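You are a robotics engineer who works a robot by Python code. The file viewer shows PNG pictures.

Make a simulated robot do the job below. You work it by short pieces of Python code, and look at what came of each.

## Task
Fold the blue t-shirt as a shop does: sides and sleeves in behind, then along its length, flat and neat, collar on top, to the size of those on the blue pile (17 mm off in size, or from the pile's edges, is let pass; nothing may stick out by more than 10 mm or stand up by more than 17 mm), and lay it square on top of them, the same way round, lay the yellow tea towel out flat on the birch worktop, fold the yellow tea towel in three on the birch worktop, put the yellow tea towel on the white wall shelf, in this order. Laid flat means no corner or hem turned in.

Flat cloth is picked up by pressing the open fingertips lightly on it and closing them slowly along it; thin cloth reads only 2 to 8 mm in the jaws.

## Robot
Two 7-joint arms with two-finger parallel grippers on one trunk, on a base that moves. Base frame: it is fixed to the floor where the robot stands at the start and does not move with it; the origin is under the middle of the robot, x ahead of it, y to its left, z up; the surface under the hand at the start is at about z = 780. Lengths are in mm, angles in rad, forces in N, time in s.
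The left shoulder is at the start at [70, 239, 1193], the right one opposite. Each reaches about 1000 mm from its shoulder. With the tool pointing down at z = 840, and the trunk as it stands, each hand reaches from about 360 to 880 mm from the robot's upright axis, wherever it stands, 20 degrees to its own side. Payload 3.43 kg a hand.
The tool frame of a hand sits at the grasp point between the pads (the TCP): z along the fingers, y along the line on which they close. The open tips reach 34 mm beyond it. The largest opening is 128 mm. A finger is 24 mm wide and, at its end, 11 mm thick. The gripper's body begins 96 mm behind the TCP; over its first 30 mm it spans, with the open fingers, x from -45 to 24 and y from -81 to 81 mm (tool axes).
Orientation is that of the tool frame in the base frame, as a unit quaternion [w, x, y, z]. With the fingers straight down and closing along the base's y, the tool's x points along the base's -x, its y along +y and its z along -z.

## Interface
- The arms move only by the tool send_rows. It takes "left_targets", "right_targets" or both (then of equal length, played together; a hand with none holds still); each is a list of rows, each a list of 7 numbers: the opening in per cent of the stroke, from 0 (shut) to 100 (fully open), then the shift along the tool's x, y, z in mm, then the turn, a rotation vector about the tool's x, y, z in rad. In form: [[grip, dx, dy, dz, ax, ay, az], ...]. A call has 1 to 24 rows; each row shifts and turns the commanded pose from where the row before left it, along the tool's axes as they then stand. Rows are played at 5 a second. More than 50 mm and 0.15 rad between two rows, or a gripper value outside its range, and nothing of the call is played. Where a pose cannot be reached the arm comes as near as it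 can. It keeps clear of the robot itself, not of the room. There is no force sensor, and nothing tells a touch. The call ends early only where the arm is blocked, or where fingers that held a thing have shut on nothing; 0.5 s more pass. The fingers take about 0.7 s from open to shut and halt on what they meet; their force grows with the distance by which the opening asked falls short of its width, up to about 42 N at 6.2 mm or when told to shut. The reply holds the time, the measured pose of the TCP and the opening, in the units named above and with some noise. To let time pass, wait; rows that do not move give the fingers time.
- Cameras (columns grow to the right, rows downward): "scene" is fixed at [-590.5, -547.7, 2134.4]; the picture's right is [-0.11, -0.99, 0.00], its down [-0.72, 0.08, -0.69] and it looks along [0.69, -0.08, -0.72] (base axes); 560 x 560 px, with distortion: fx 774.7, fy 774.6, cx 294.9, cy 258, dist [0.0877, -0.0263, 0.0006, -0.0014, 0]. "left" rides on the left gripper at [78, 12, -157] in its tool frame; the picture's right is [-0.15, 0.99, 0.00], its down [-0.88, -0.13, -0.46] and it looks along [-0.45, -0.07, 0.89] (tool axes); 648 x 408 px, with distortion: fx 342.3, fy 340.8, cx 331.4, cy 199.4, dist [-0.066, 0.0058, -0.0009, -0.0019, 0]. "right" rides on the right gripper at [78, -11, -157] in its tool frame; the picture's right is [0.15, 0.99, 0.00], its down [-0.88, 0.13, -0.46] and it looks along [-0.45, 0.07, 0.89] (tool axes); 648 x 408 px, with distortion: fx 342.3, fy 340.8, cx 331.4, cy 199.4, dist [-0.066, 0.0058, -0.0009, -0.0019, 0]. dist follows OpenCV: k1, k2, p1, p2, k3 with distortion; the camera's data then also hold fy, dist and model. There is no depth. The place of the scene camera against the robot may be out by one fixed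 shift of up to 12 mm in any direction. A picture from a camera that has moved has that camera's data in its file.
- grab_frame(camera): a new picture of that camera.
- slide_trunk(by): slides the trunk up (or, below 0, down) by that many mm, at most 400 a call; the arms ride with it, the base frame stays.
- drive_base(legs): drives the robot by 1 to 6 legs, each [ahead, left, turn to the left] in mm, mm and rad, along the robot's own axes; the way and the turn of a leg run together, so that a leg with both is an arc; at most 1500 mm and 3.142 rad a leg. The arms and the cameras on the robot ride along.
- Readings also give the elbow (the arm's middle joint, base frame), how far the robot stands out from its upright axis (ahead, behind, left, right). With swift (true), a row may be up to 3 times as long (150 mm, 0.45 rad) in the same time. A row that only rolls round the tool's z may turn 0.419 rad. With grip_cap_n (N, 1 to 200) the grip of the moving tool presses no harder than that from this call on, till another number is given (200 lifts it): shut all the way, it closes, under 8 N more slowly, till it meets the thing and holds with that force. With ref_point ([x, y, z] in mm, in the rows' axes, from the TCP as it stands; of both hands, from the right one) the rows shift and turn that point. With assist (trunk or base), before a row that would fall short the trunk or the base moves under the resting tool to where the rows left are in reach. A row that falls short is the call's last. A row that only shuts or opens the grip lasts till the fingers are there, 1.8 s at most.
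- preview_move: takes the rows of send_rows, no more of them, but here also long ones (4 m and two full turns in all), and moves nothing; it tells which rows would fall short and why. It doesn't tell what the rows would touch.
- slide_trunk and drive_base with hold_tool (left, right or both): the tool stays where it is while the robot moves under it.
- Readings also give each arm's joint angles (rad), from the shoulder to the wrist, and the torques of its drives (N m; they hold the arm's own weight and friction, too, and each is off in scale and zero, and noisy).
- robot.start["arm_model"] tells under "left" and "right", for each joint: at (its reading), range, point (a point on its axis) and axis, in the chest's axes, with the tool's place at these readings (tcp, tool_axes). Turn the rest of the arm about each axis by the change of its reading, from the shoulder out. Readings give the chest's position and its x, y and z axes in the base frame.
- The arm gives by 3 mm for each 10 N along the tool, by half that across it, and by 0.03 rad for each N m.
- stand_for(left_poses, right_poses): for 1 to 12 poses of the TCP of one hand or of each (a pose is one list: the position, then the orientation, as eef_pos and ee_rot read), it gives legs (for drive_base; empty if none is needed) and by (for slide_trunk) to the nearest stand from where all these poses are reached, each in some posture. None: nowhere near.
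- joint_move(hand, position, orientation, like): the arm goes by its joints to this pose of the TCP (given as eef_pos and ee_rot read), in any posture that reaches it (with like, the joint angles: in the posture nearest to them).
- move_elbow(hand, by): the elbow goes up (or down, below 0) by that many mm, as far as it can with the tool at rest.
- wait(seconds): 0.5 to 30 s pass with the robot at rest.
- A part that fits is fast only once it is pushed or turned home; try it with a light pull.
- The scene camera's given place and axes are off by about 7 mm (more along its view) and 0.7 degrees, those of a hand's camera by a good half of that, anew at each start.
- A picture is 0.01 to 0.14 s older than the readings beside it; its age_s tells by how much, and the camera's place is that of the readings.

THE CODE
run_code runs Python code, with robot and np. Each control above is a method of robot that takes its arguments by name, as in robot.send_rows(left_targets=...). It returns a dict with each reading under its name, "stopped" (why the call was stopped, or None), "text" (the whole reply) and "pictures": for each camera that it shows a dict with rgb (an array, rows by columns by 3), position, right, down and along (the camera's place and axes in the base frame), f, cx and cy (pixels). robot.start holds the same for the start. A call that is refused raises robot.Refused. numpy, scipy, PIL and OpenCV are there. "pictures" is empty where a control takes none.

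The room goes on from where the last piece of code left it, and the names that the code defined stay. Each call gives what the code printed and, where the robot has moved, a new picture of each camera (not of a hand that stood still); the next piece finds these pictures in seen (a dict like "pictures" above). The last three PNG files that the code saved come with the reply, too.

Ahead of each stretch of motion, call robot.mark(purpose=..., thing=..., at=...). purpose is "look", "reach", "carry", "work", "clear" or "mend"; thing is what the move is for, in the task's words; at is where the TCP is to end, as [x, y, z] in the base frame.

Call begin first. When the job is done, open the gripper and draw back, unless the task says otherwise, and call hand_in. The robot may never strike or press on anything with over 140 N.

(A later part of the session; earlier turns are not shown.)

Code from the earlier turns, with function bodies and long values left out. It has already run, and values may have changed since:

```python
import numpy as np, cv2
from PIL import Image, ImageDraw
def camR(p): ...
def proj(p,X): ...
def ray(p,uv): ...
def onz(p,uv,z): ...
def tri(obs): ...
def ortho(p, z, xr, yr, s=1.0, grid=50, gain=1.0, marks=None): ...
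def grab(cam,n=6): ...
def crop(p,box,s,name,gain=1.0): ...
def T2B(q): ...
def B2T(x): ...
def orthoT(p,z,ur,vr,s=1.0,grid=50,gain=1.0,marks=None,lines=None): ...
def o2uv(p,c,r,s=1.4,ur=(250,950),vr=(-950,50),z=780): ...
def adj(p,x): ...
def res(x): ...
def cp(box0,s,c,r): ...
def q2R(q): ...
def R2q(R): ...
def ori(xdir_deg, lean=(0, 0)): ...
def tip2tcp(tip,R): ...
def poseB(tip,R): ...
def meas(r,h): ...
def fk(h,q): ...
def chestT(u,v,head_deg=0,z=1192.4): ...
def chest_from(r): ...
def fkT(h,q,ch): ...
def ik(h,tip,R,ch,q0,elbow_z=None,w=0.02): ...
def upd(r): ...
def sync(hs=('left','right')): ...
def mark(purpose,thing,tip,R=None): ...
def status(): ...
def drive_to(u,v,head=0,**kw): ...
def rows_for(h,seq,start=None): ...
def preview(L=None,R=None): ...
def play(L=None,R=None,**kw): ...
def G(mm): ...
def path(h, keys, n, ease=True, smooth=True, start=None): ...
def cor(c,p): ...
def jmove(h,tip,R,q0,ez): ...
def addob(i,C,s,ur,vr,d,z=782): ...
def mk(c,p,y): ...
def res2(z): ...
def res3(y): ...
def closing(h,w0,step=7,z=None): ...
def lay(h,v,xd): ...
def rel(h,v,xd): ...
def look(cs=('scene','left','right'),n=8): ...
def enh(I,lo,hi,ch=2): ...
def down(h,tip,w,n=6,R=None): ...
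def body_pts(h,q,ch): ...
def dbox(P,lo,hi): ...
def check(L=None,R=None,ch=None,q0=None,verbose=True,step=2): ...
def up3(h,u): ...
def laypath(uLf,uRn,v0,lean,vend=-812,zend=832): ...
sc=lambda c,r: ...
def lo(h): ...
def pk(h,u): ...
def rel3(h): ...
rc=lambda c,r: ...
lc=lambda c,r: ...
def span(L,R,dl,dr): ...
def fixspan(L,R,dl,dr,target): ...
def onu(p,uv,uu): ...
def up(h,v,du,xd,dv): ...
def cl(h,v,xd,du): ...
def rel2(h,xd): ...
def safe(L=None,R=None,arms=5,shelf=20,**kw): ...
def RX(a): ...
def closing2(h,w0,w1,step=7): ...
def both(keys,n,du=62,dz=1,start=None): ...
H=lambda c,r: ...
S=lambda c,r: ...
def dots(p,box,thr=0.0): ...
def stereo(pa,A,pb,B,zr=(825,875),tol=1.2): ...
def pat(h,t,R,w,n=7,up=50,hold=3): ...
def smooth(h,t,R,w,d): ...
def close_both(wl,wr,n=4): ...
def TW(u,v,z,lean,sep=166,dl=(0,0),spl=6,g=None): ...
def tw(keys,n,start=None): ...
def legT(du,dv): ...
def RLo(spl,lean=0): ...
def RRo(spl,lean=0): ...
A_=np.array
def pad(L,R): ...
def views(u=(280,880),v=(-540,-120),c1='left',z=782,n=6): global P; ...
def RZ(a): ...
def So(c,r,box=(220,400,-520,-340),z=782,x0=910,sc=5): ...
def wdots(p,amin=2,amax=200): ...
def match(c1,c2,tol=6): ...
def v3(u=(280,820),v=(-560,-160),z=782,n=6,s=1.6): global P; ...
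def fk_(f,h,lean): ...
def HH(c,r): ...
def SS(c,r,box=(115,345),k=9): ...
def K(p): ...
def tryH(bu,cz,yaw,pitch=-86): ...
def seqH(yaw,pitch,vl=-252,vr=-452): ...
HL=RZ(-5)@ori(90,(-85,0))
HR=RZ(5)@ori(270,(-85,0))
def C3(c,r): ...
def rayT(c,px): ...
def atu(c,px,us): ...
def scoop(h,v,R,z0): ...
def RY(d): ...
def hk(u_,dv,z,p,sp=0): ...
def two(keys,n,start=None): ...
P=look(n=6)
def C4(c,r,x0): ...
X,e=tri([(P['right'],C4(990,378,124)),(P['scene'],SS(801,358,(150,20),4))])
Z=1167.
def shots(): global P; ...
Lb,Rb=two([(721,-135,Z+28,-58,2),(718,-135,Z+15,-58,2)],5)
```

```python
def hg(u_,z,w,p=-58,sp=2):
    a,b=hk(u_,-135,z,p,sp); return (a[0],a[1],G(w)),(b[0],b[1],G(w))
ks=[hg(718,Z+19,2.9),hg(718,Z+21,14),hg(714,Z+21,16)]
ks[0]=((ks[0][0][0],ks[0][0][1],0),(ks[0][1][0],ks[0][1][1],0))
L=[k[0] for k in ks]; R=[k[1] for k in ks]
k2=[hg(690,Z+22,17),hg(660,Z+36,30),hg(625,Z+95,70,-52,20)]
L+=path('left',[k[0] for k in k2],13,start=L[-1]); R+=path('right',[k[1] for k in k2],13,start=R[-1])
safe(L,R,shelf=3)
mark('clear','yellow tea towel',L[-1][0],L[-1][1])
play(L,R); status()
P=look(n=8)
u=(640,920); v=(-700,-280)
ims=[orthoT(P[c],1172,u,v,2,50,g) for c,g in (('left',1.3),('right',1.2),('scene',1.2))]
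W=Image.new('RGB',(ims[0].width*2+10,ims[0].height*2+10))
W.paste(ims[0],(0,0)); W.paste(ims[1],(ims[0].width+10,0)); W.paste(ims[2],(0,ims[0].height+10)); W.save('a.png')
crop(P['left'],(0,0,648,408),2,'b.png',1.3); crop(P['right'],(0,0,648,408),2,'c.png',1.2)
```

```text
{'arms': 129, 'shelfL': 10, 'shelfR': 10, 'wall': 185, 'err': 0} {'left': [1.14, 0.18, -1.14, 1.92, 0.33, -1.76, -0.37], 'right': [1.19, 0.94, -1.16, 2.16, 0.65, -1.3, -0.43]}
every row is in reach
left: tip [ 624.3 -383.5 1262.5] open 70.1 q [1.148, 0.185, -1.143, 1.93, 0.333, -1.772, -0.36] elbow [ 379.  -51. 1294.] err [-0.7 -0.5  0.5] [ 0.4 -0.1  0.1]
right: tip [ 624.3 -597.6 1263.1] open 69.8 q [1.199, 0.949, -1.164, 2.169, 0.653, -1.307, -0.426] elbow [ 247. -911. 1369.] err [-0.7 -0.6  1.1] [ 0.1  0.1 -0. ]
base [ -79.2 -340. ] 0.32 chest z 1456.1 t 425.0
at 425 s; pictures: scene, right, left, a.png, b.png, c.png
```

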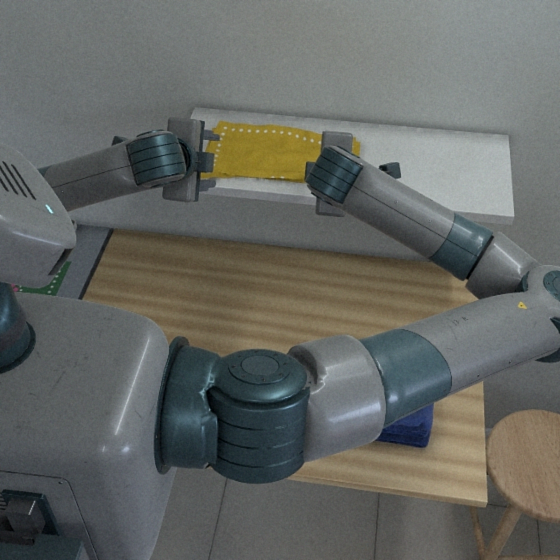

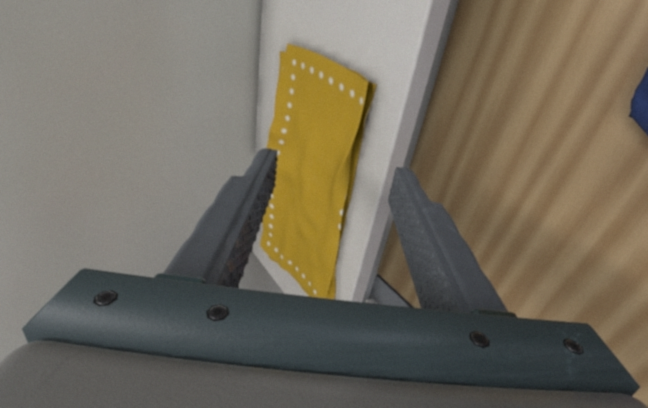

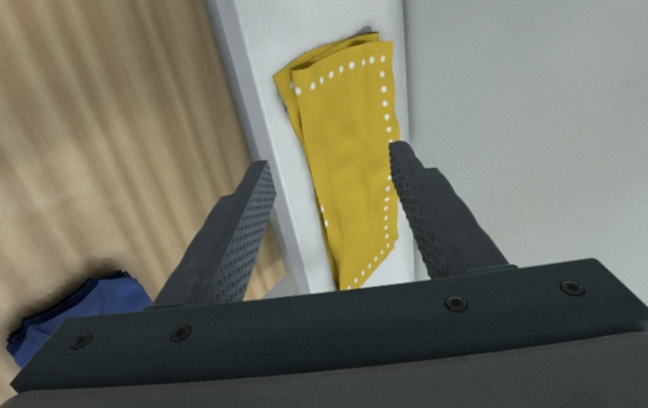

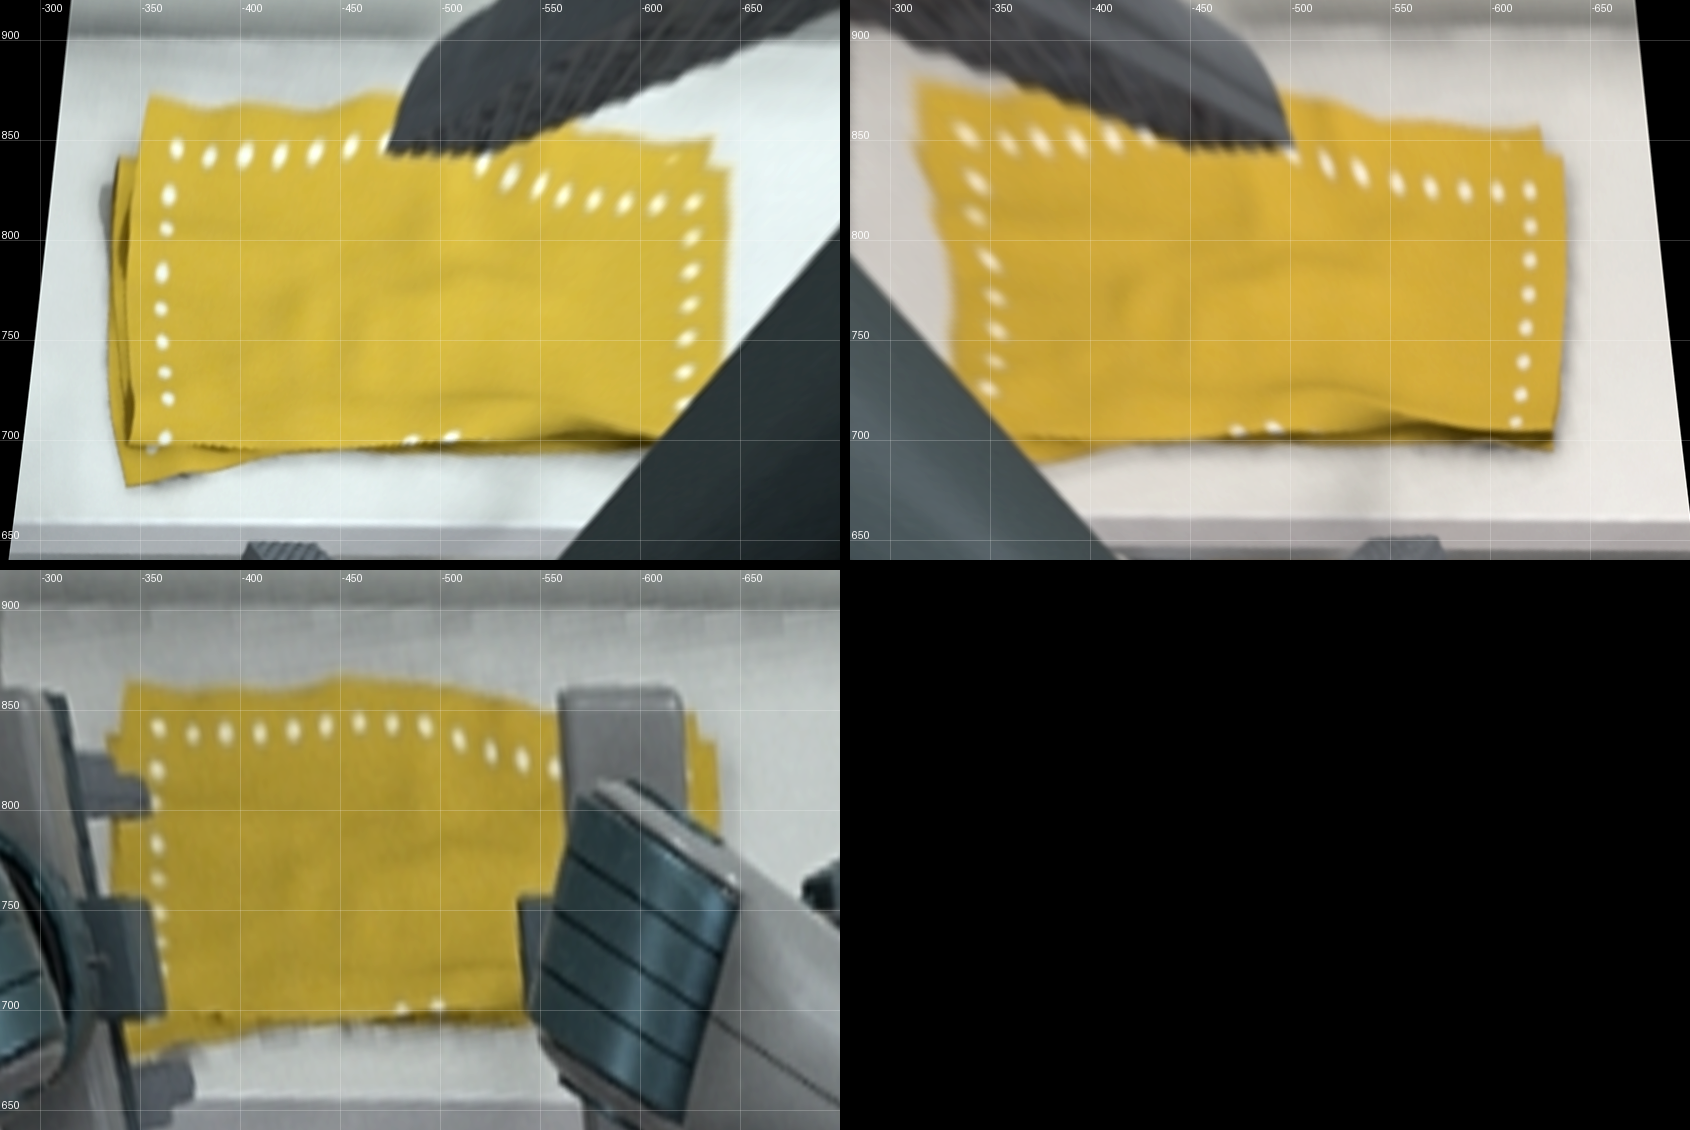

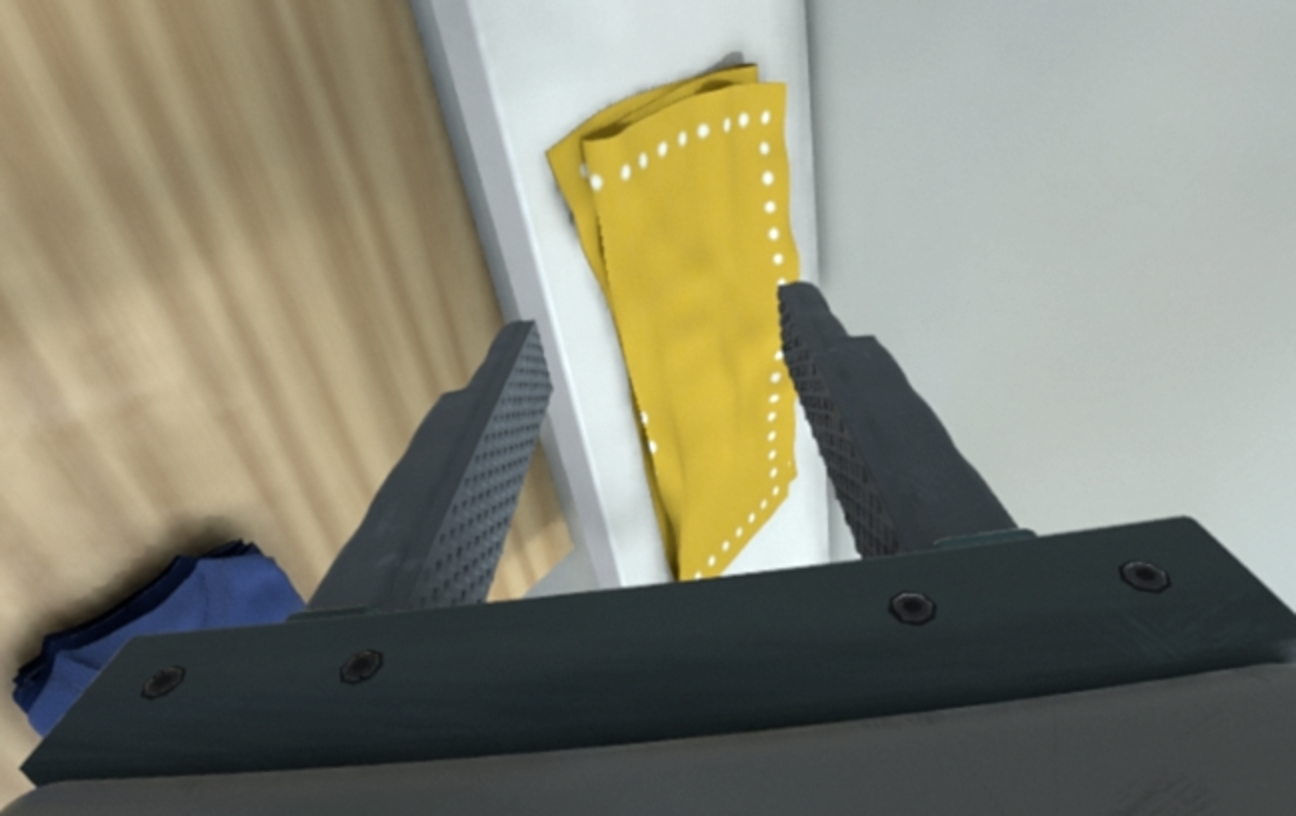

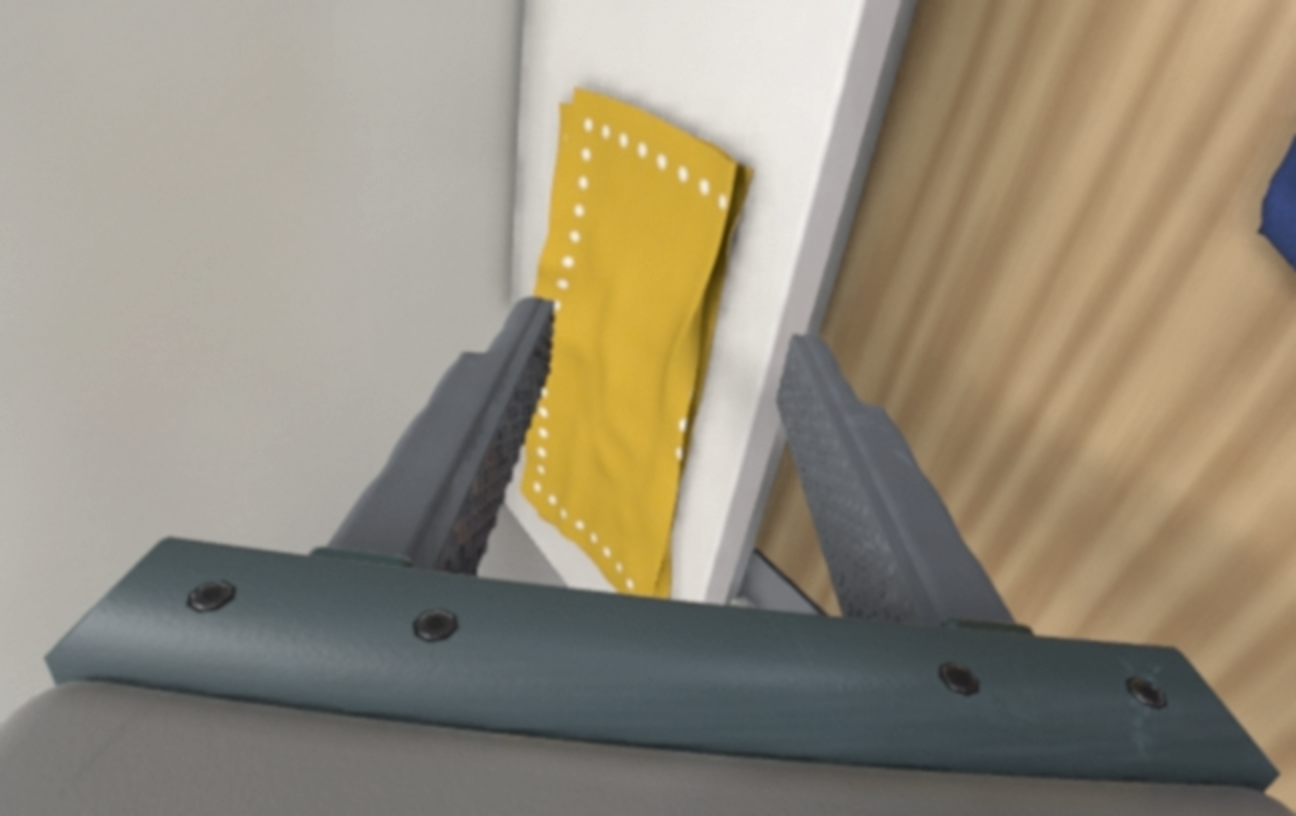

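```python
crop(P['left'],(255,15,415,135),8,'b.png',1.3); crop(P['right'],(245,30,395,310),4,'c.png',1.2); crop(P['scene'],(190,110,370,190),9,'a.png',1.2)
D={c:wdots(P[c],1,200) for c in P}
Q={c:np.array([B2T(onz(P[c],d[:2],1175)) for d in D[c]]) for c in P}
for c1,c2 in (('left','right'),('left','scene'),('right','scene')):
    M=match(c1,c2,8); print(c1,c2,len(M)); 
    if len(M): print(M[np.argsort(M[:,1])].round(0).astype(int)[:,:3].tolist())
```

```text
left right 18
[[799, -622, 1176], [815, -622, 1176], [782, -621, 1176], [766, -621, 1176], [749, -619, 1176], [732, -618, 1176], [816, -606, 1175], [816, -590, 1175], [817, -573, 1176], [818, -557, 1177], [833, -535, 1172], [832, -521, 1174], [839, -418, 1176], [839, -401, 1176], [840, -367, 1176], [732, -361, 1176], [748, -360, 1175], [764, -360, 1175]]
left scene 16
[[817, -542, 1178], [820, -526, 1179], [836, -524, 1169], [697, -500, 1178], [698, -483, 1175], [830, -462, 1182], [852, -458, 1168], [823, -413, 1183], [823, -396, 1184], [823, -380, 1183], [824, -364, 1185], [809, -361, 1181], [749, -361, 1173], [793, -360, 1180], [779, -360, 1176], [763, -360, 1174]]
right scene 6
[[827, -511, 1179], [697, -500, 1179], [695, -484, 1180], [748, -361, 1176], [765, -360, 1175], [847, -358, 1170]]
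at 425 s; pictures: b.png, c.png, a.png
```

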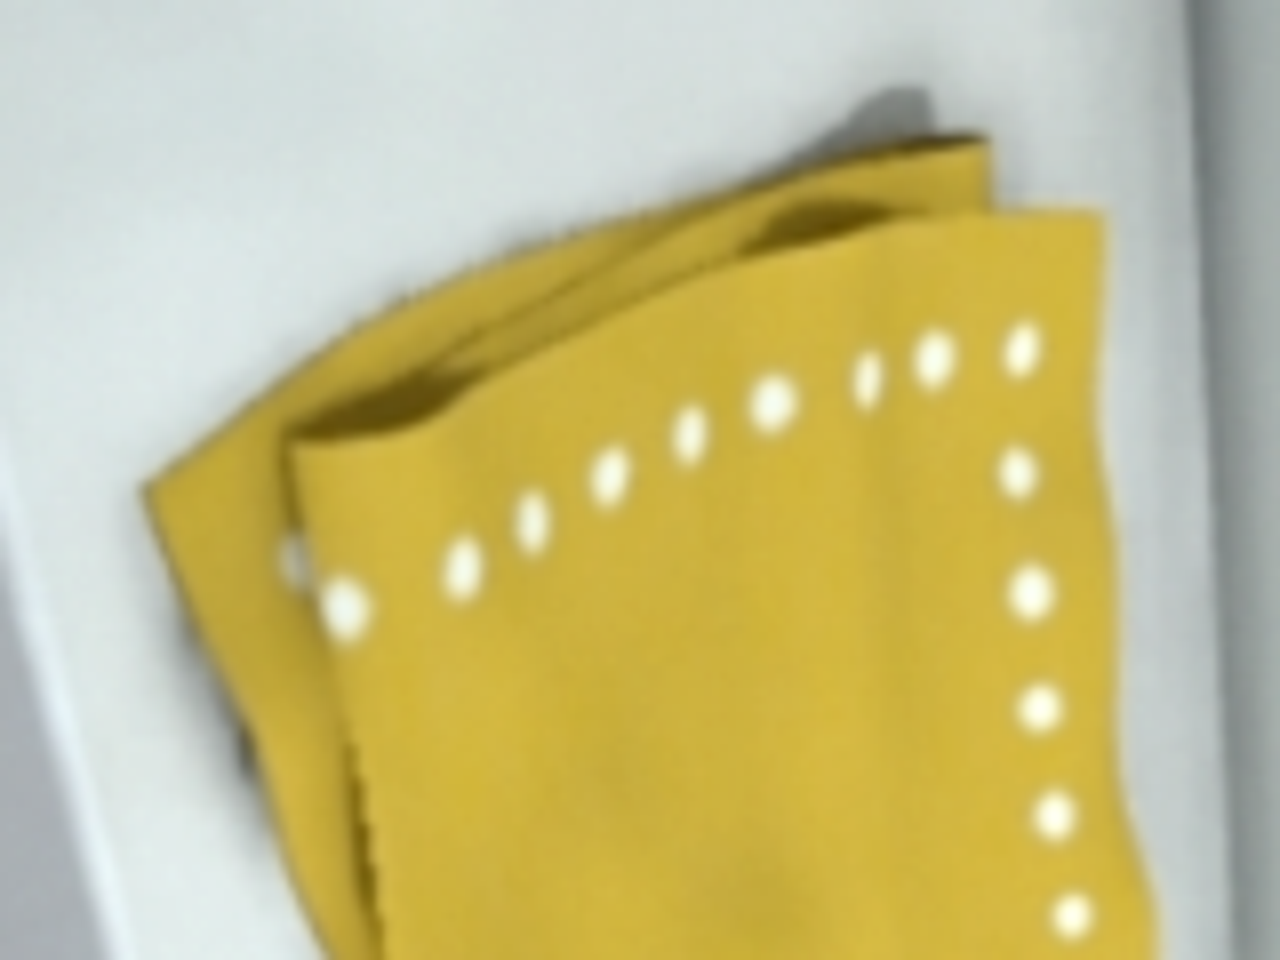

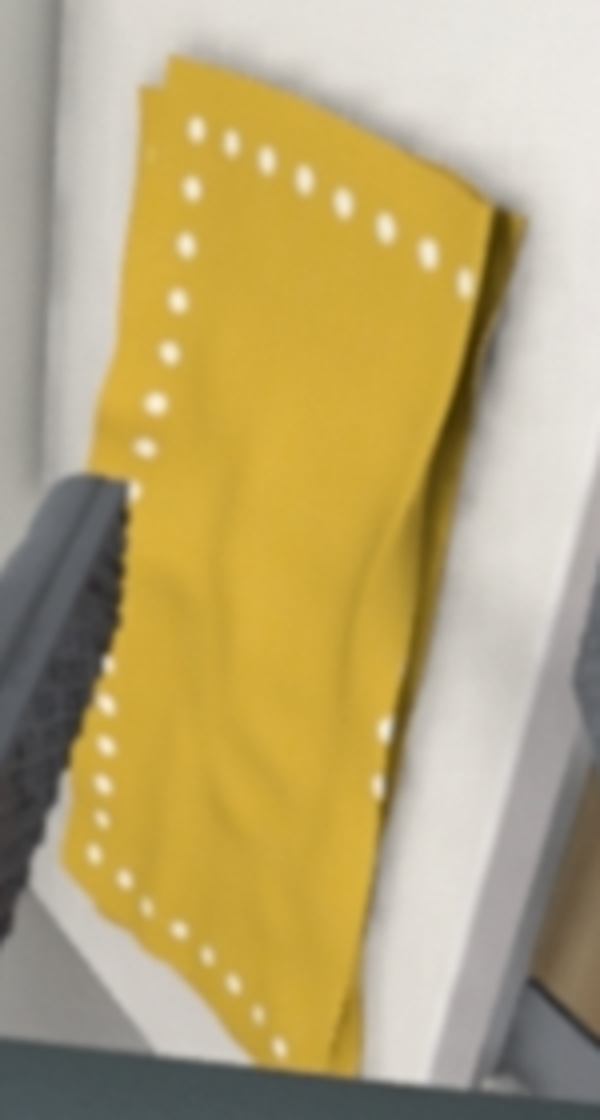

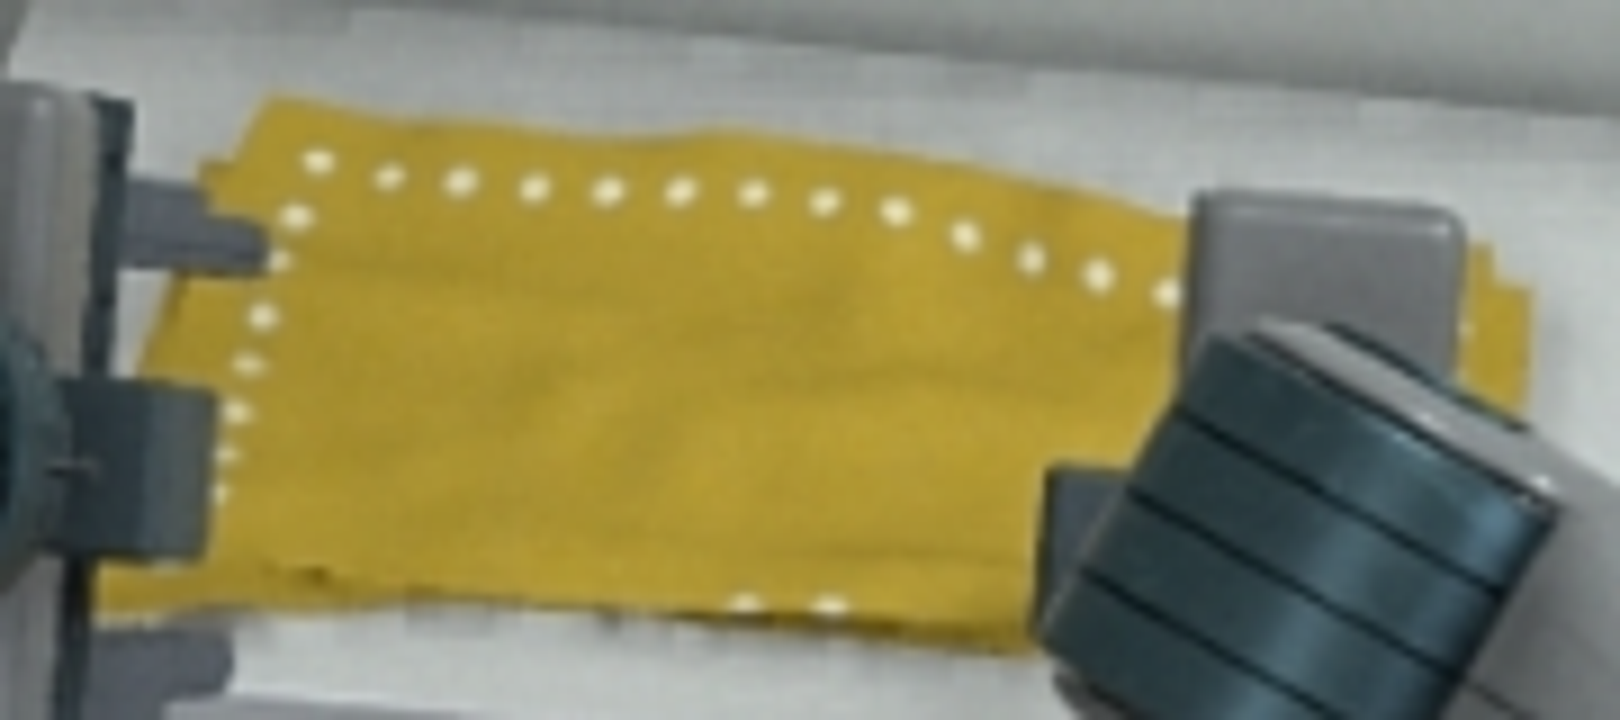

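```python
cl=lambda c,r:SS(c,r,(255,15),8); cr=lambda c,r:SS(c,r,(245,30),4); cs=lambda c,r:SS(c,r,(190,110),9)
def T3(nm,obs):
    X,e=tri(obs); print(nm,B2T(X).round(0),np.round(e,1))
T3('L top hem',[(P['left'],cl(1106,210)),(P['right'],cr(60,862)),(P['scene'],cs(268,93))])
T3('L top dot',[(P['left'],cl(1022,352)),(P['right'],cr(95,854)),(P['scene'],cs(318,160))])
T3('L fold1',[(P['left'],cl(990,140)),(P['scene'],cs(200,162))])
T3('R top hem',[(P['right'],cr(170,55)),(P['scene'],cs(1532,290))])
T3('R fold1',[(P['right'],cr(140,88)),(P['scene'],cs(1492,245))])
for nm,c,px in (('L near corner','left',cl(142,488)),('L fold2','left',cl(285,440)),('R near corner','right',cr(527,214)),('R fold2','right',cr(497,204))):
    print(nm,[B2T(onz(P[c],px,z)).round(0).tolist() for z in (1168,1172,1176,1180)])
```

```text
L top hem [ 842. -349. 1191.] [1.1 2.1 1. ]
L top dot [ 825. -364. 1186.] [1.2 2.1 1. ]
L fold1 [ 821. -337. 1184.] [0.3 0.3]
R top hem [ 815. -639. 1187.] [1.3 1.3]
R fold1 [ 828. -629. 1188.] [0.7 0.7]
L near corner [[680.0, -344.0, 1168.0], [677.0, -343.0, 1172.0], [673.0, -342.0, 1176.0], [670.0, -341.0, 1180.0]]
L fold2 [[702.0, -345.0, 1168.0], [698.0, -344.0, 1172.0], [694.0, -343.0, 1176.0], [690.0, -342.0, 1180.0]]
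R near corner [[699.0, -631.0, 1168.0], [695.0, -632.0, 1172.0], [691.0, -633.0, 1176.0], [687.0, -635.0, 1180.0]]
R fold2 [[708.0, -631.0, 1168.0], [704.0, -632.0, 1172.0], [700.0, -633.0, 1176.0], [696.0, -634.0, 1180.0]]
at 425 s; pictures: none, as the robot has not moved
```

```python
T3('L top hem',[(P['left'],cl(1106,210)),(P['right'],cr(60,862))])
for a,b in (((1022,352),(95,854)),((935,360),(125,879)),((868,382),(147,907)),((773,403),(179,930)),((690,435),(207,955)),((610,477),(234,983)),((533,523),(258,1014)),((463,570),(280,1047)),((1018,472),(101,819)),((1031,594),(103,783)),((1040,709),(106,745))):
    T3('dot',[(P['left'],cl(*a)),(P['right'],cr(*b))])
for nm,c,px in (('L fold1','left',cl(990,140)),('R top hem','right',cr(170,55)),('R fold1','right',cr(140,88))):
    print(nm,[B2T(onz(P[c],px,z)).round(0).tolist() for z in (1168,1172,1176,1180)])
print(B2T(P['left']['position']).round(0),B2T(P['right']['position']).round(0))
```

```text
L top hem [ 842. -349. 1191.] [1.6 1.6]
dot [ 825. -364. 1186.] [1.6 1.6]
dot [ 810. -362. 1182.] [1.6 1.6]
dot [ 795. -361. 1182.] [1.7 1.7]
dot [ 780. -360. 1177.] [1.8 1.8]
dot [ 765. -360. 1175.] [1.8 1.8]
dot [ 748. -361. 1175.] [1.7 1.7]
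dot [ 732. -361. 1176.] [1.8 1.8]
dot [ 716. -362. 1179.] [1.6 1.6]
dot [ 825. -380. 1184.] [1.9 1.9]
dot [ 825. -397. 1185.] [1.8 1.8]
dot [ 825. -413. 1185.] [1.8 1.8]
L fold1 [[849.0, -340.0, 1168.0], [842.0, -339.0, 1172.0], [835.0, -339.0, 1176.0], [829.0, -338.0, 1180.0]]
R top hem [[848.0, -635.0, 1168.0], [842.0, -636.0, 1172.0], [835.0, -637.0, 1176.0], [829.0, -638.0, 1180.0]]
R fold1 [[863.0, -623.0, 1168.0], [857.0, -624.0, 1172.0], [850.0, -625.0, 1176.0], [843.0, -627.0, 1180.0]]
[ 488. -292. 1384.] [ 489. -694. 1389.]
at 425 s; pictures: none, as the robot has not moved
```

```python
for a,b in zip([(776,490),(775,472),(773,455),(772,436),(772,418),(774,399),(776,378),(779,355)],[(197,129),(192,188),(186,245),(178,301),(170,353),(156,404),(145,447),(133,490)]):
    T3('dot',[(P['left'],HH(*a)),(P['right'],cr(*b))])
for a,b in (((1055,816),(106,705)),((1072,917),(109,665))): T3('dotL',[(P['left'],cl(*a)),(P['right'],cr(*b))])
for a,b in (((644,418),(379,786)),((652,446),(386,729))): T3('near',[(P['left'],HH(*a)),(P['right'],cr(*b))])
for lean in (-28,-33,-38):
    Rl=ori(90,(lean,0)); Rr=ori(270,(lean,0))
    Lx=path('left',[(A_([750,-370,1235.]),ori(90,(-42,0)),G(20)),(A_([822,-365,1200.]),Rl,0),(A_([828,-365,1175.]),Rl,0)],12)
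    Rx=path('right',[(A_([750,-540,1235.]),ori(270,(-42,0)),G(20)),(A_([828,-490,1200.]),Rr,0),(A_([834,-488,1175.]),Rr,0)],12)
    print(lean); check(Lx,Rx,step=1); print(preview(Lx,Rx))
```

```text
dot [ 815. -622. 1176.] [1.3 1.3]
dot [ 816. -606. 1176.] [1. 1.]
dot [ 816. -590. 1176.] [1.3 1.3]
dot [ 817. -573. 1176.] [1.4 1.4]
dot [ 817. -558. 1178.] [1.4 1.4]
dot [ 817. -542. 1180.] [1.6 1.6]
dot [ 820. -527. 1181.] [1.4 1.4]
dot [ 824. -511. 1183.] [1.2 1.2]
dotL [ 826. -430. 1185.] [1.8 1.8]
dotL [ 826. -446. 1185.] [1.1 1.1]
near [ 696. -481. 1178.] [1.5 1.5]
near [ 697. -499. 1179.] [1.6 1.6]
-28
{'arms': 19, 'shelfL': 4, 'shelfR': 4, 'wall': 58, 'err': 0} {'left': [1.41, -0.2, -0.99, 0.42, 0.69, -1.23, -1.0], 'right': [1.39, 0.22, -1.22, 0.84, 0.96, -1.26, -0.97]}
every row is in reach
-33
{'arms': 19, 'shelfL': 3, 'shelfR': 3, 'wall': 66, 'err': 0} {'left': [1.33, -0.11, -1.04, 0.68, 0.62, -1.26, -0.86], 'right': [1.36, 0.28, -1.24, 0.98, 0.89, -1.22, -0.87]}
every row is in reach
-38
{'arms': 19, 'shelfL': 2, 'shelfR': 2, 'wall': 66, 'err': 0} {'left': [1.29, -0.06, -1.07, 0.83, 0.54, -1.25, -0.77], 'right': [1.33, 0.32, -1.26, 1.09, 0.8, -1.18, -0.78]}
every row is in reach
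at 425 s; pictures: scene
```

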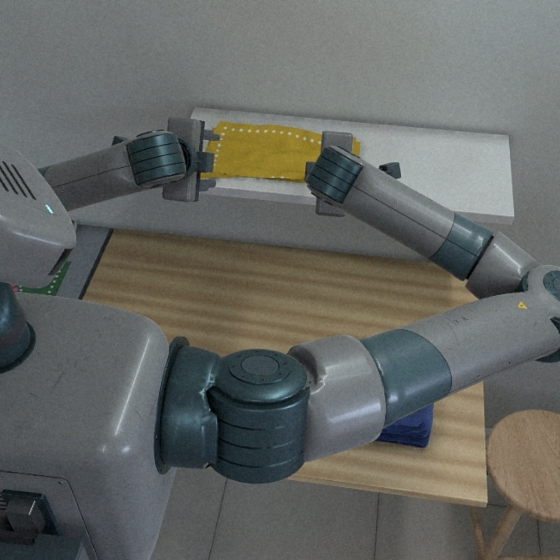

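```python
Rl=ori(90,(-30,0)); Rr=ori(270,(-30,0))
a=A_([827,-368,1175.]); b=A_([836,-495,1175.])
L=path('left',[(A_([745,-373,1240.]),ori(90,(-40,0)),G(24)),(a+[-6,0,30],Rl,0),(a+[0,0,12],Rl,0)],12)+[(a+[0,0,6],Rl,0),(a+[0,0,2],Rl,0),(a,Rl,0),(a+[0,0,.05],Rl,0),(a,Rl,0)]
R=path('right',[(A_([750,-540,1240.]),ori(270,(-40,0)),G(24)),(b+[-6,-2,30],Rr,0),(b+[0,0,12],Rr,0)],12)+[(b+[0,0,6],Rr,0),(b+[0,0,2],Rr,0),(b,Rr,0),(b+[0,0,.05],Rr,0),(b,Rr,0)]
safe(L,R,shelf=2)
mark('work','yellow tea towel',a,Rl)
play(L,R); status()
P1=look(n=4)
fl=(A_([585,-380,1275.]),RY(37)@HL,G(90)); fr=(A_([585,-600,1275.]),RY(37)@HR,G(90))
L=path('left',[(a+[-2,0,24],Rl,0),(A_([745,-373,1245.]),ori(90,(-38,0)),G(30)),fl],15)
R=path('right',[(b+[-2,0,24],Rr,0),(A_([750,-540,1245.]),ori(270,(-38,0)),G(30)),fr],15)
safe(L,R,shelf=2)
mark('clear','yellow tea towel',fl[0],fl[1])
play(L,R); status()
P=look(n=8)
crop(P['left'],(230,0,430,300),4,'b.png',1.3); crop(P['right'],(230,20,430,320),4,'c.png',1.2); crop(P['scene'],(190,110,370,190),9,'a.png',1.2)
```

```text
{'arms': 23, 'shelfL': 3, 'shelfR': 3, 'wall': 62, 'err': 0} {'left': [1.37, -0.16, -1.01, 0.54, 0.65, -1.26, -0.93], 'right': [1.38, 0.25, -1.23, 0.89, 0.94, -1.24, -0.94]}
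every row is in reach
left: tip [ 827.2 -368.6 1178.3] open 0.0 q [1.363, -0.145, -1.012, 0.599, 0.644, -1.283, -0.911] elbow [ 399. -190. 1387.] err [ 0.2 -0.6  3.3] [ 0.1 -0.2 -0.1]
right: tip [ 834.6 -493.7 1178.3] open 0.0 q [1.377, 0.267, -1.23, 0.935, 0.934, -1.255, -0.922] elbow [ 401. -663. 1387.] err [-1.4  1.3  3.3] [-0.  -0.2  0.2]
base [ -79.2 -340. ] 0.32 chest z 1456.7 t 428.5
{'arms': 23, 'shelfL': 14, 'shelfR': 15, 'wall': 62, 'err': 0} {'left': [1.14, 0.16, -1.09, 2.01, 0.41, -1.9, -0.35], 'right': [1.21, 0.98, -1.12, 2.24, 0.77, -1.4, -0.43]}
every row is in reach
left: tip [ 584.5 -380.5 1275.4] open 89.9 q [1.161, 0.171, -1.1, 2.018, 0.433, -1.901, -0.326] elbow [ 382.  -56. 1300.] err [-0.5 -0.5  0.4] [ 0.1  0.3 -0.1]
right: tip [ 584.3 -599.8 1276.3] open 89.9 q [1.253, 0.984, -1.159, 2.257, 0.775, -1.396, -0.403] elbow [ 239. -920. 1387.] err [-0.7  0.2  1.3] [ 0.1  0.2 -0. ]
base [ -79.2 -340. ] 0.32 chest z 1456.3 t 432.0
at 432 s; pictures: scene, right, left, b.png, c.png, a.png
```

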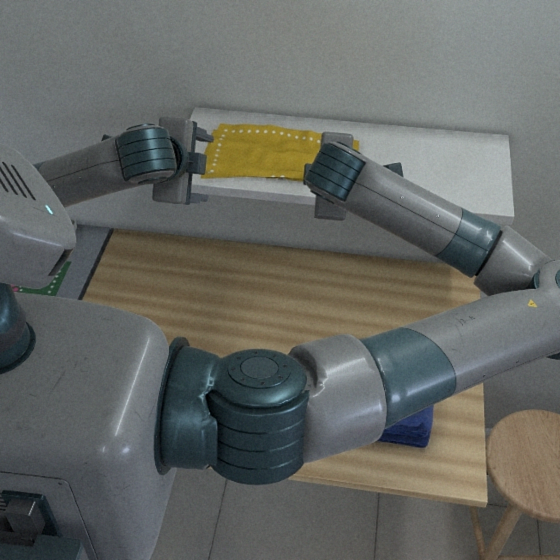

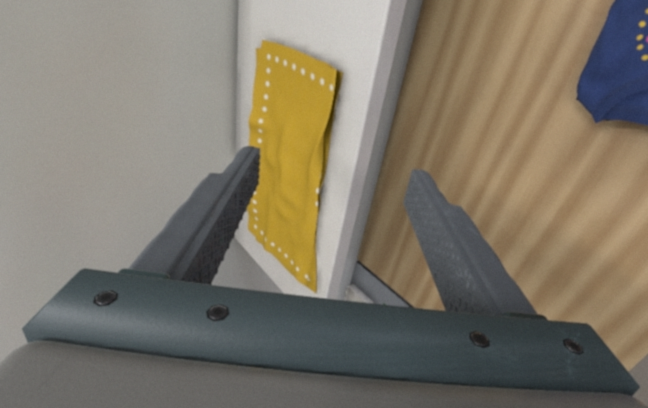

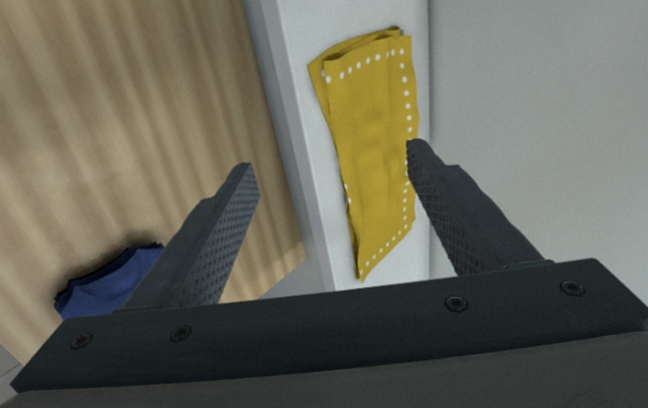

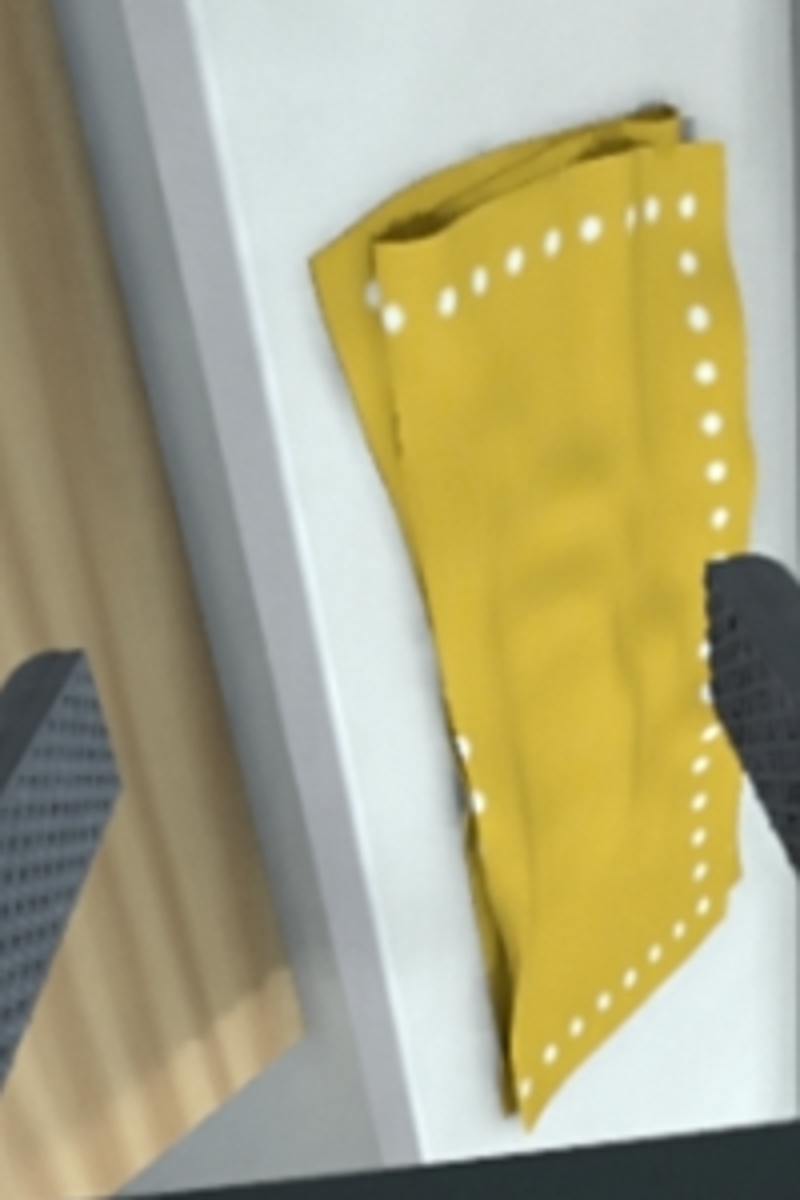

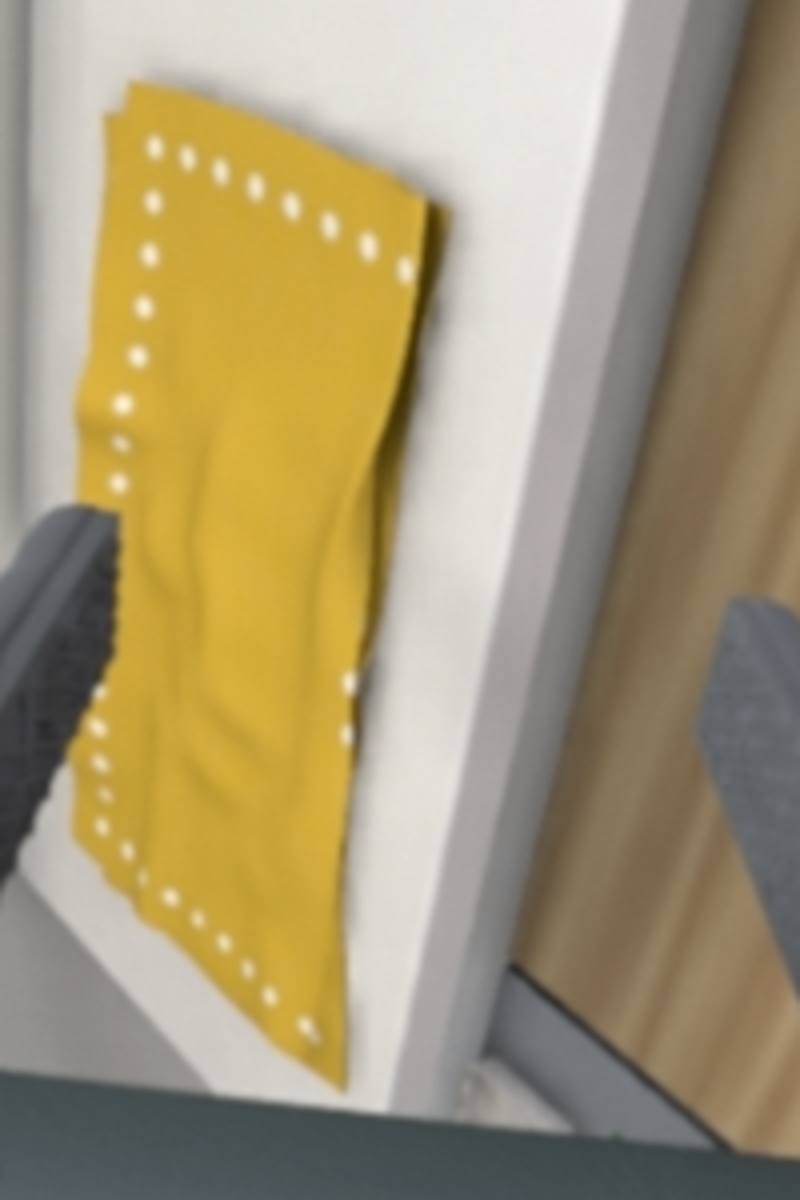

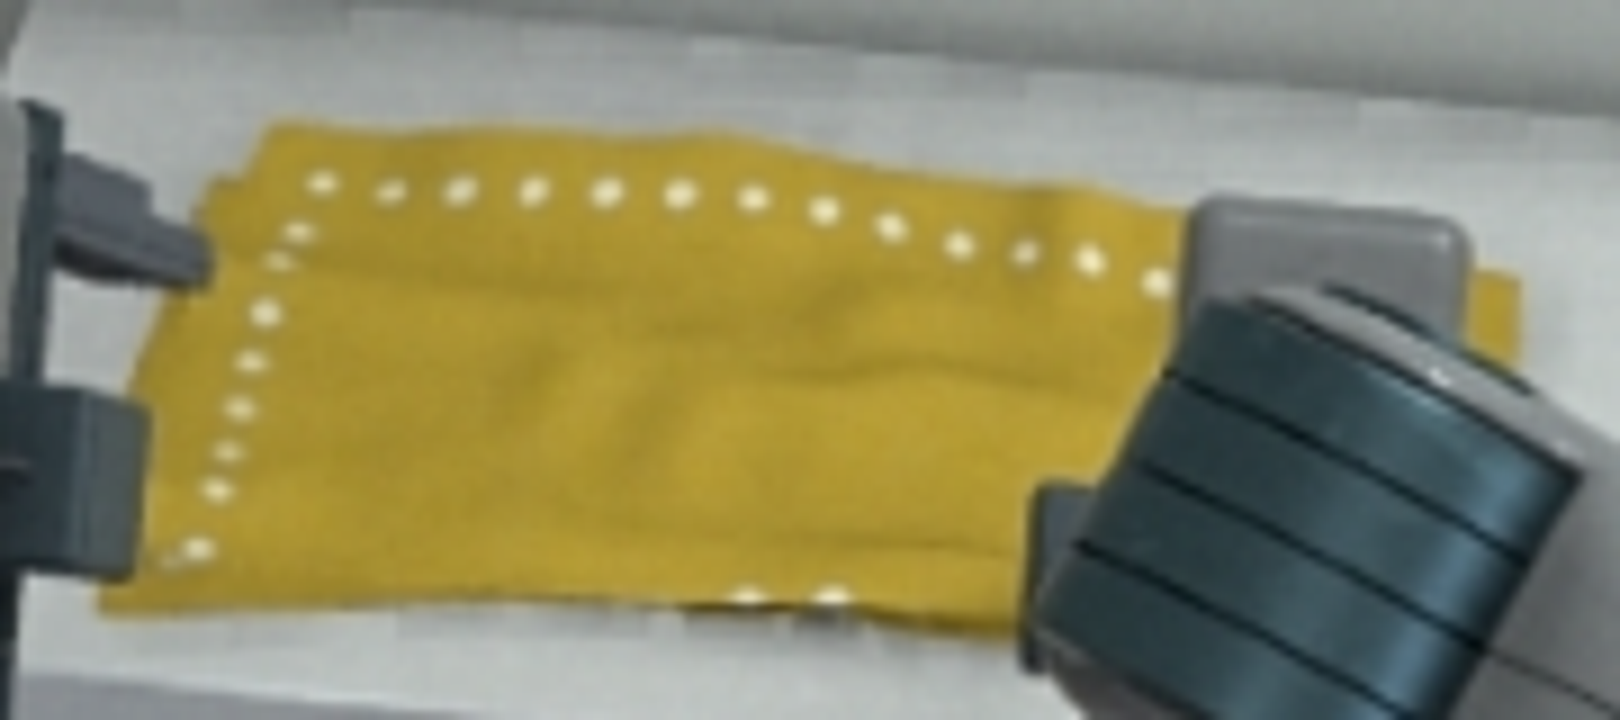

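```python
cl=lambda c,r:SS(c,r,(230,0),4); cr=lambda c,r:SS(c,r,(230,20),4)
for nm,a,b in (('L top hem',(724,142),(72,840)),('L dot',(687,206),(102,826)),('d2',(688,262),(105,794)),('d3',(698,318),(100,763)),('d4',(705,372),(98,725)),('L near corner',(310,260),(346,1092)),('L fold dot',(394,318),(307,1026)),('mid',(514,261),(224,942)),
               ('R top hem',(727,915),(129,80)),('R fold1',(742,880),(105,115)),('R dot',(703,905),(155,147)),('R fold2',(530,1132),(428,198)),('R near',(506,1118),(452,210)),('R6',(710,733),(122,404)),('near',(464,745),(348,735))):
    T3(nm,[(P['left'],cl(*a)),(P['right'],cr(*b))])
crop(P['right'],(548,0,648,150),6,'c.png',1.8); crop(P['left'],(30,220,200,340),6,'b.png',2.2); crop(P['scene'],(0,180,560,560),2,'a.png',1.3)
```

```text
L top hem [ 841. -349. 1183.] [1.7 1.7]
L dot [ 827. -364. 1179.] [1.8 1.8]
d2 [ 826. -380. 1178.] [1.7 1.7]
d3 [ 825. -396. 1182.] [1.8 1.8]
d4 [ 826. -413. 1183.] [1.8 1.8]
L near corner [ 680. -344. 1172.] [1.3 1.3]
L fold dot [ 699. -362. 1176.] [1.3 1.3]
mid [ 749. -361. 1175.] [1.8 1.8]
R top hem [ 835. -634. 1176.] [1.2 1.2]
R fold1 [ 845. -623. 1178.] [1.4 1.4]
R dot [ 819. -619. 1176.] [1.5 1.5]
R fold2 [ 698. -634. 1180.] [0.5 0.5]
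R near [ 697. -631. 1172.] [1.2 1.2]
R6 [ 819. -540. 1182.] [1.8 1.8]
near [ 699. -481. 1177.] [1.4 1.4]
at 432 s; pictures: c.png, b.png, a.png
```

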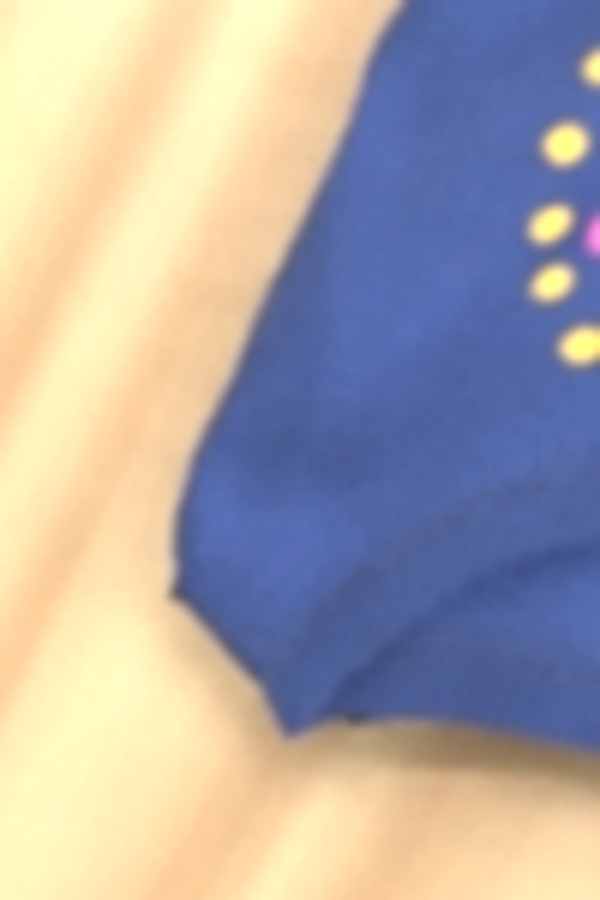

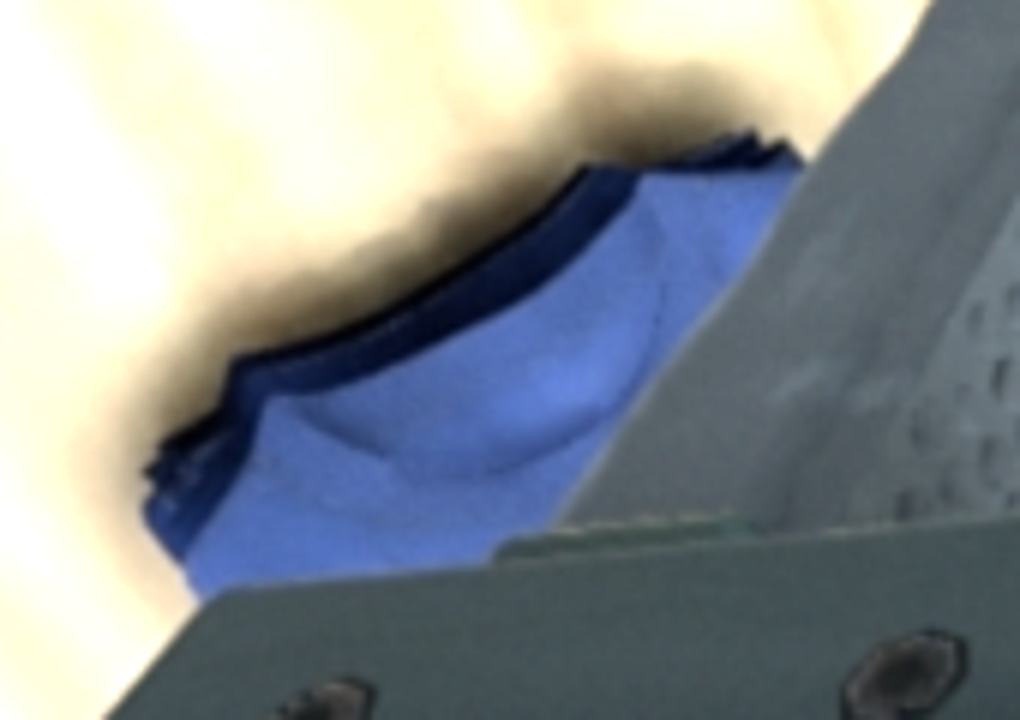

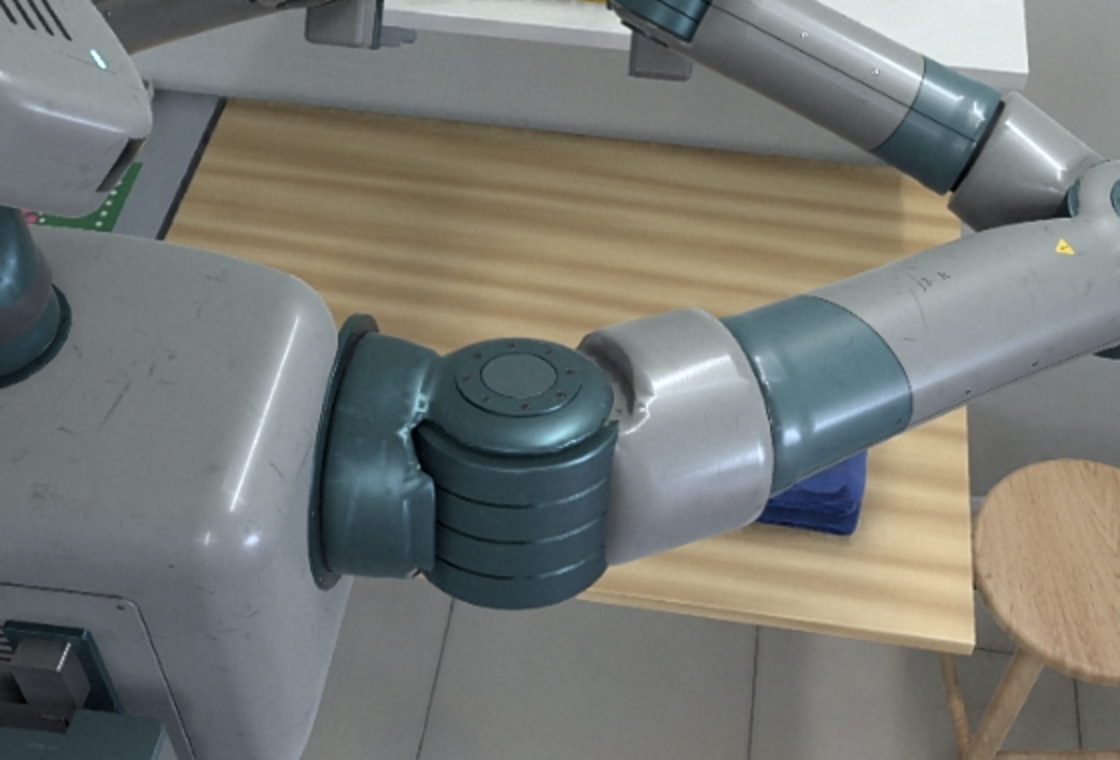

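Request:
hand_in()

```text
Handed in.
```

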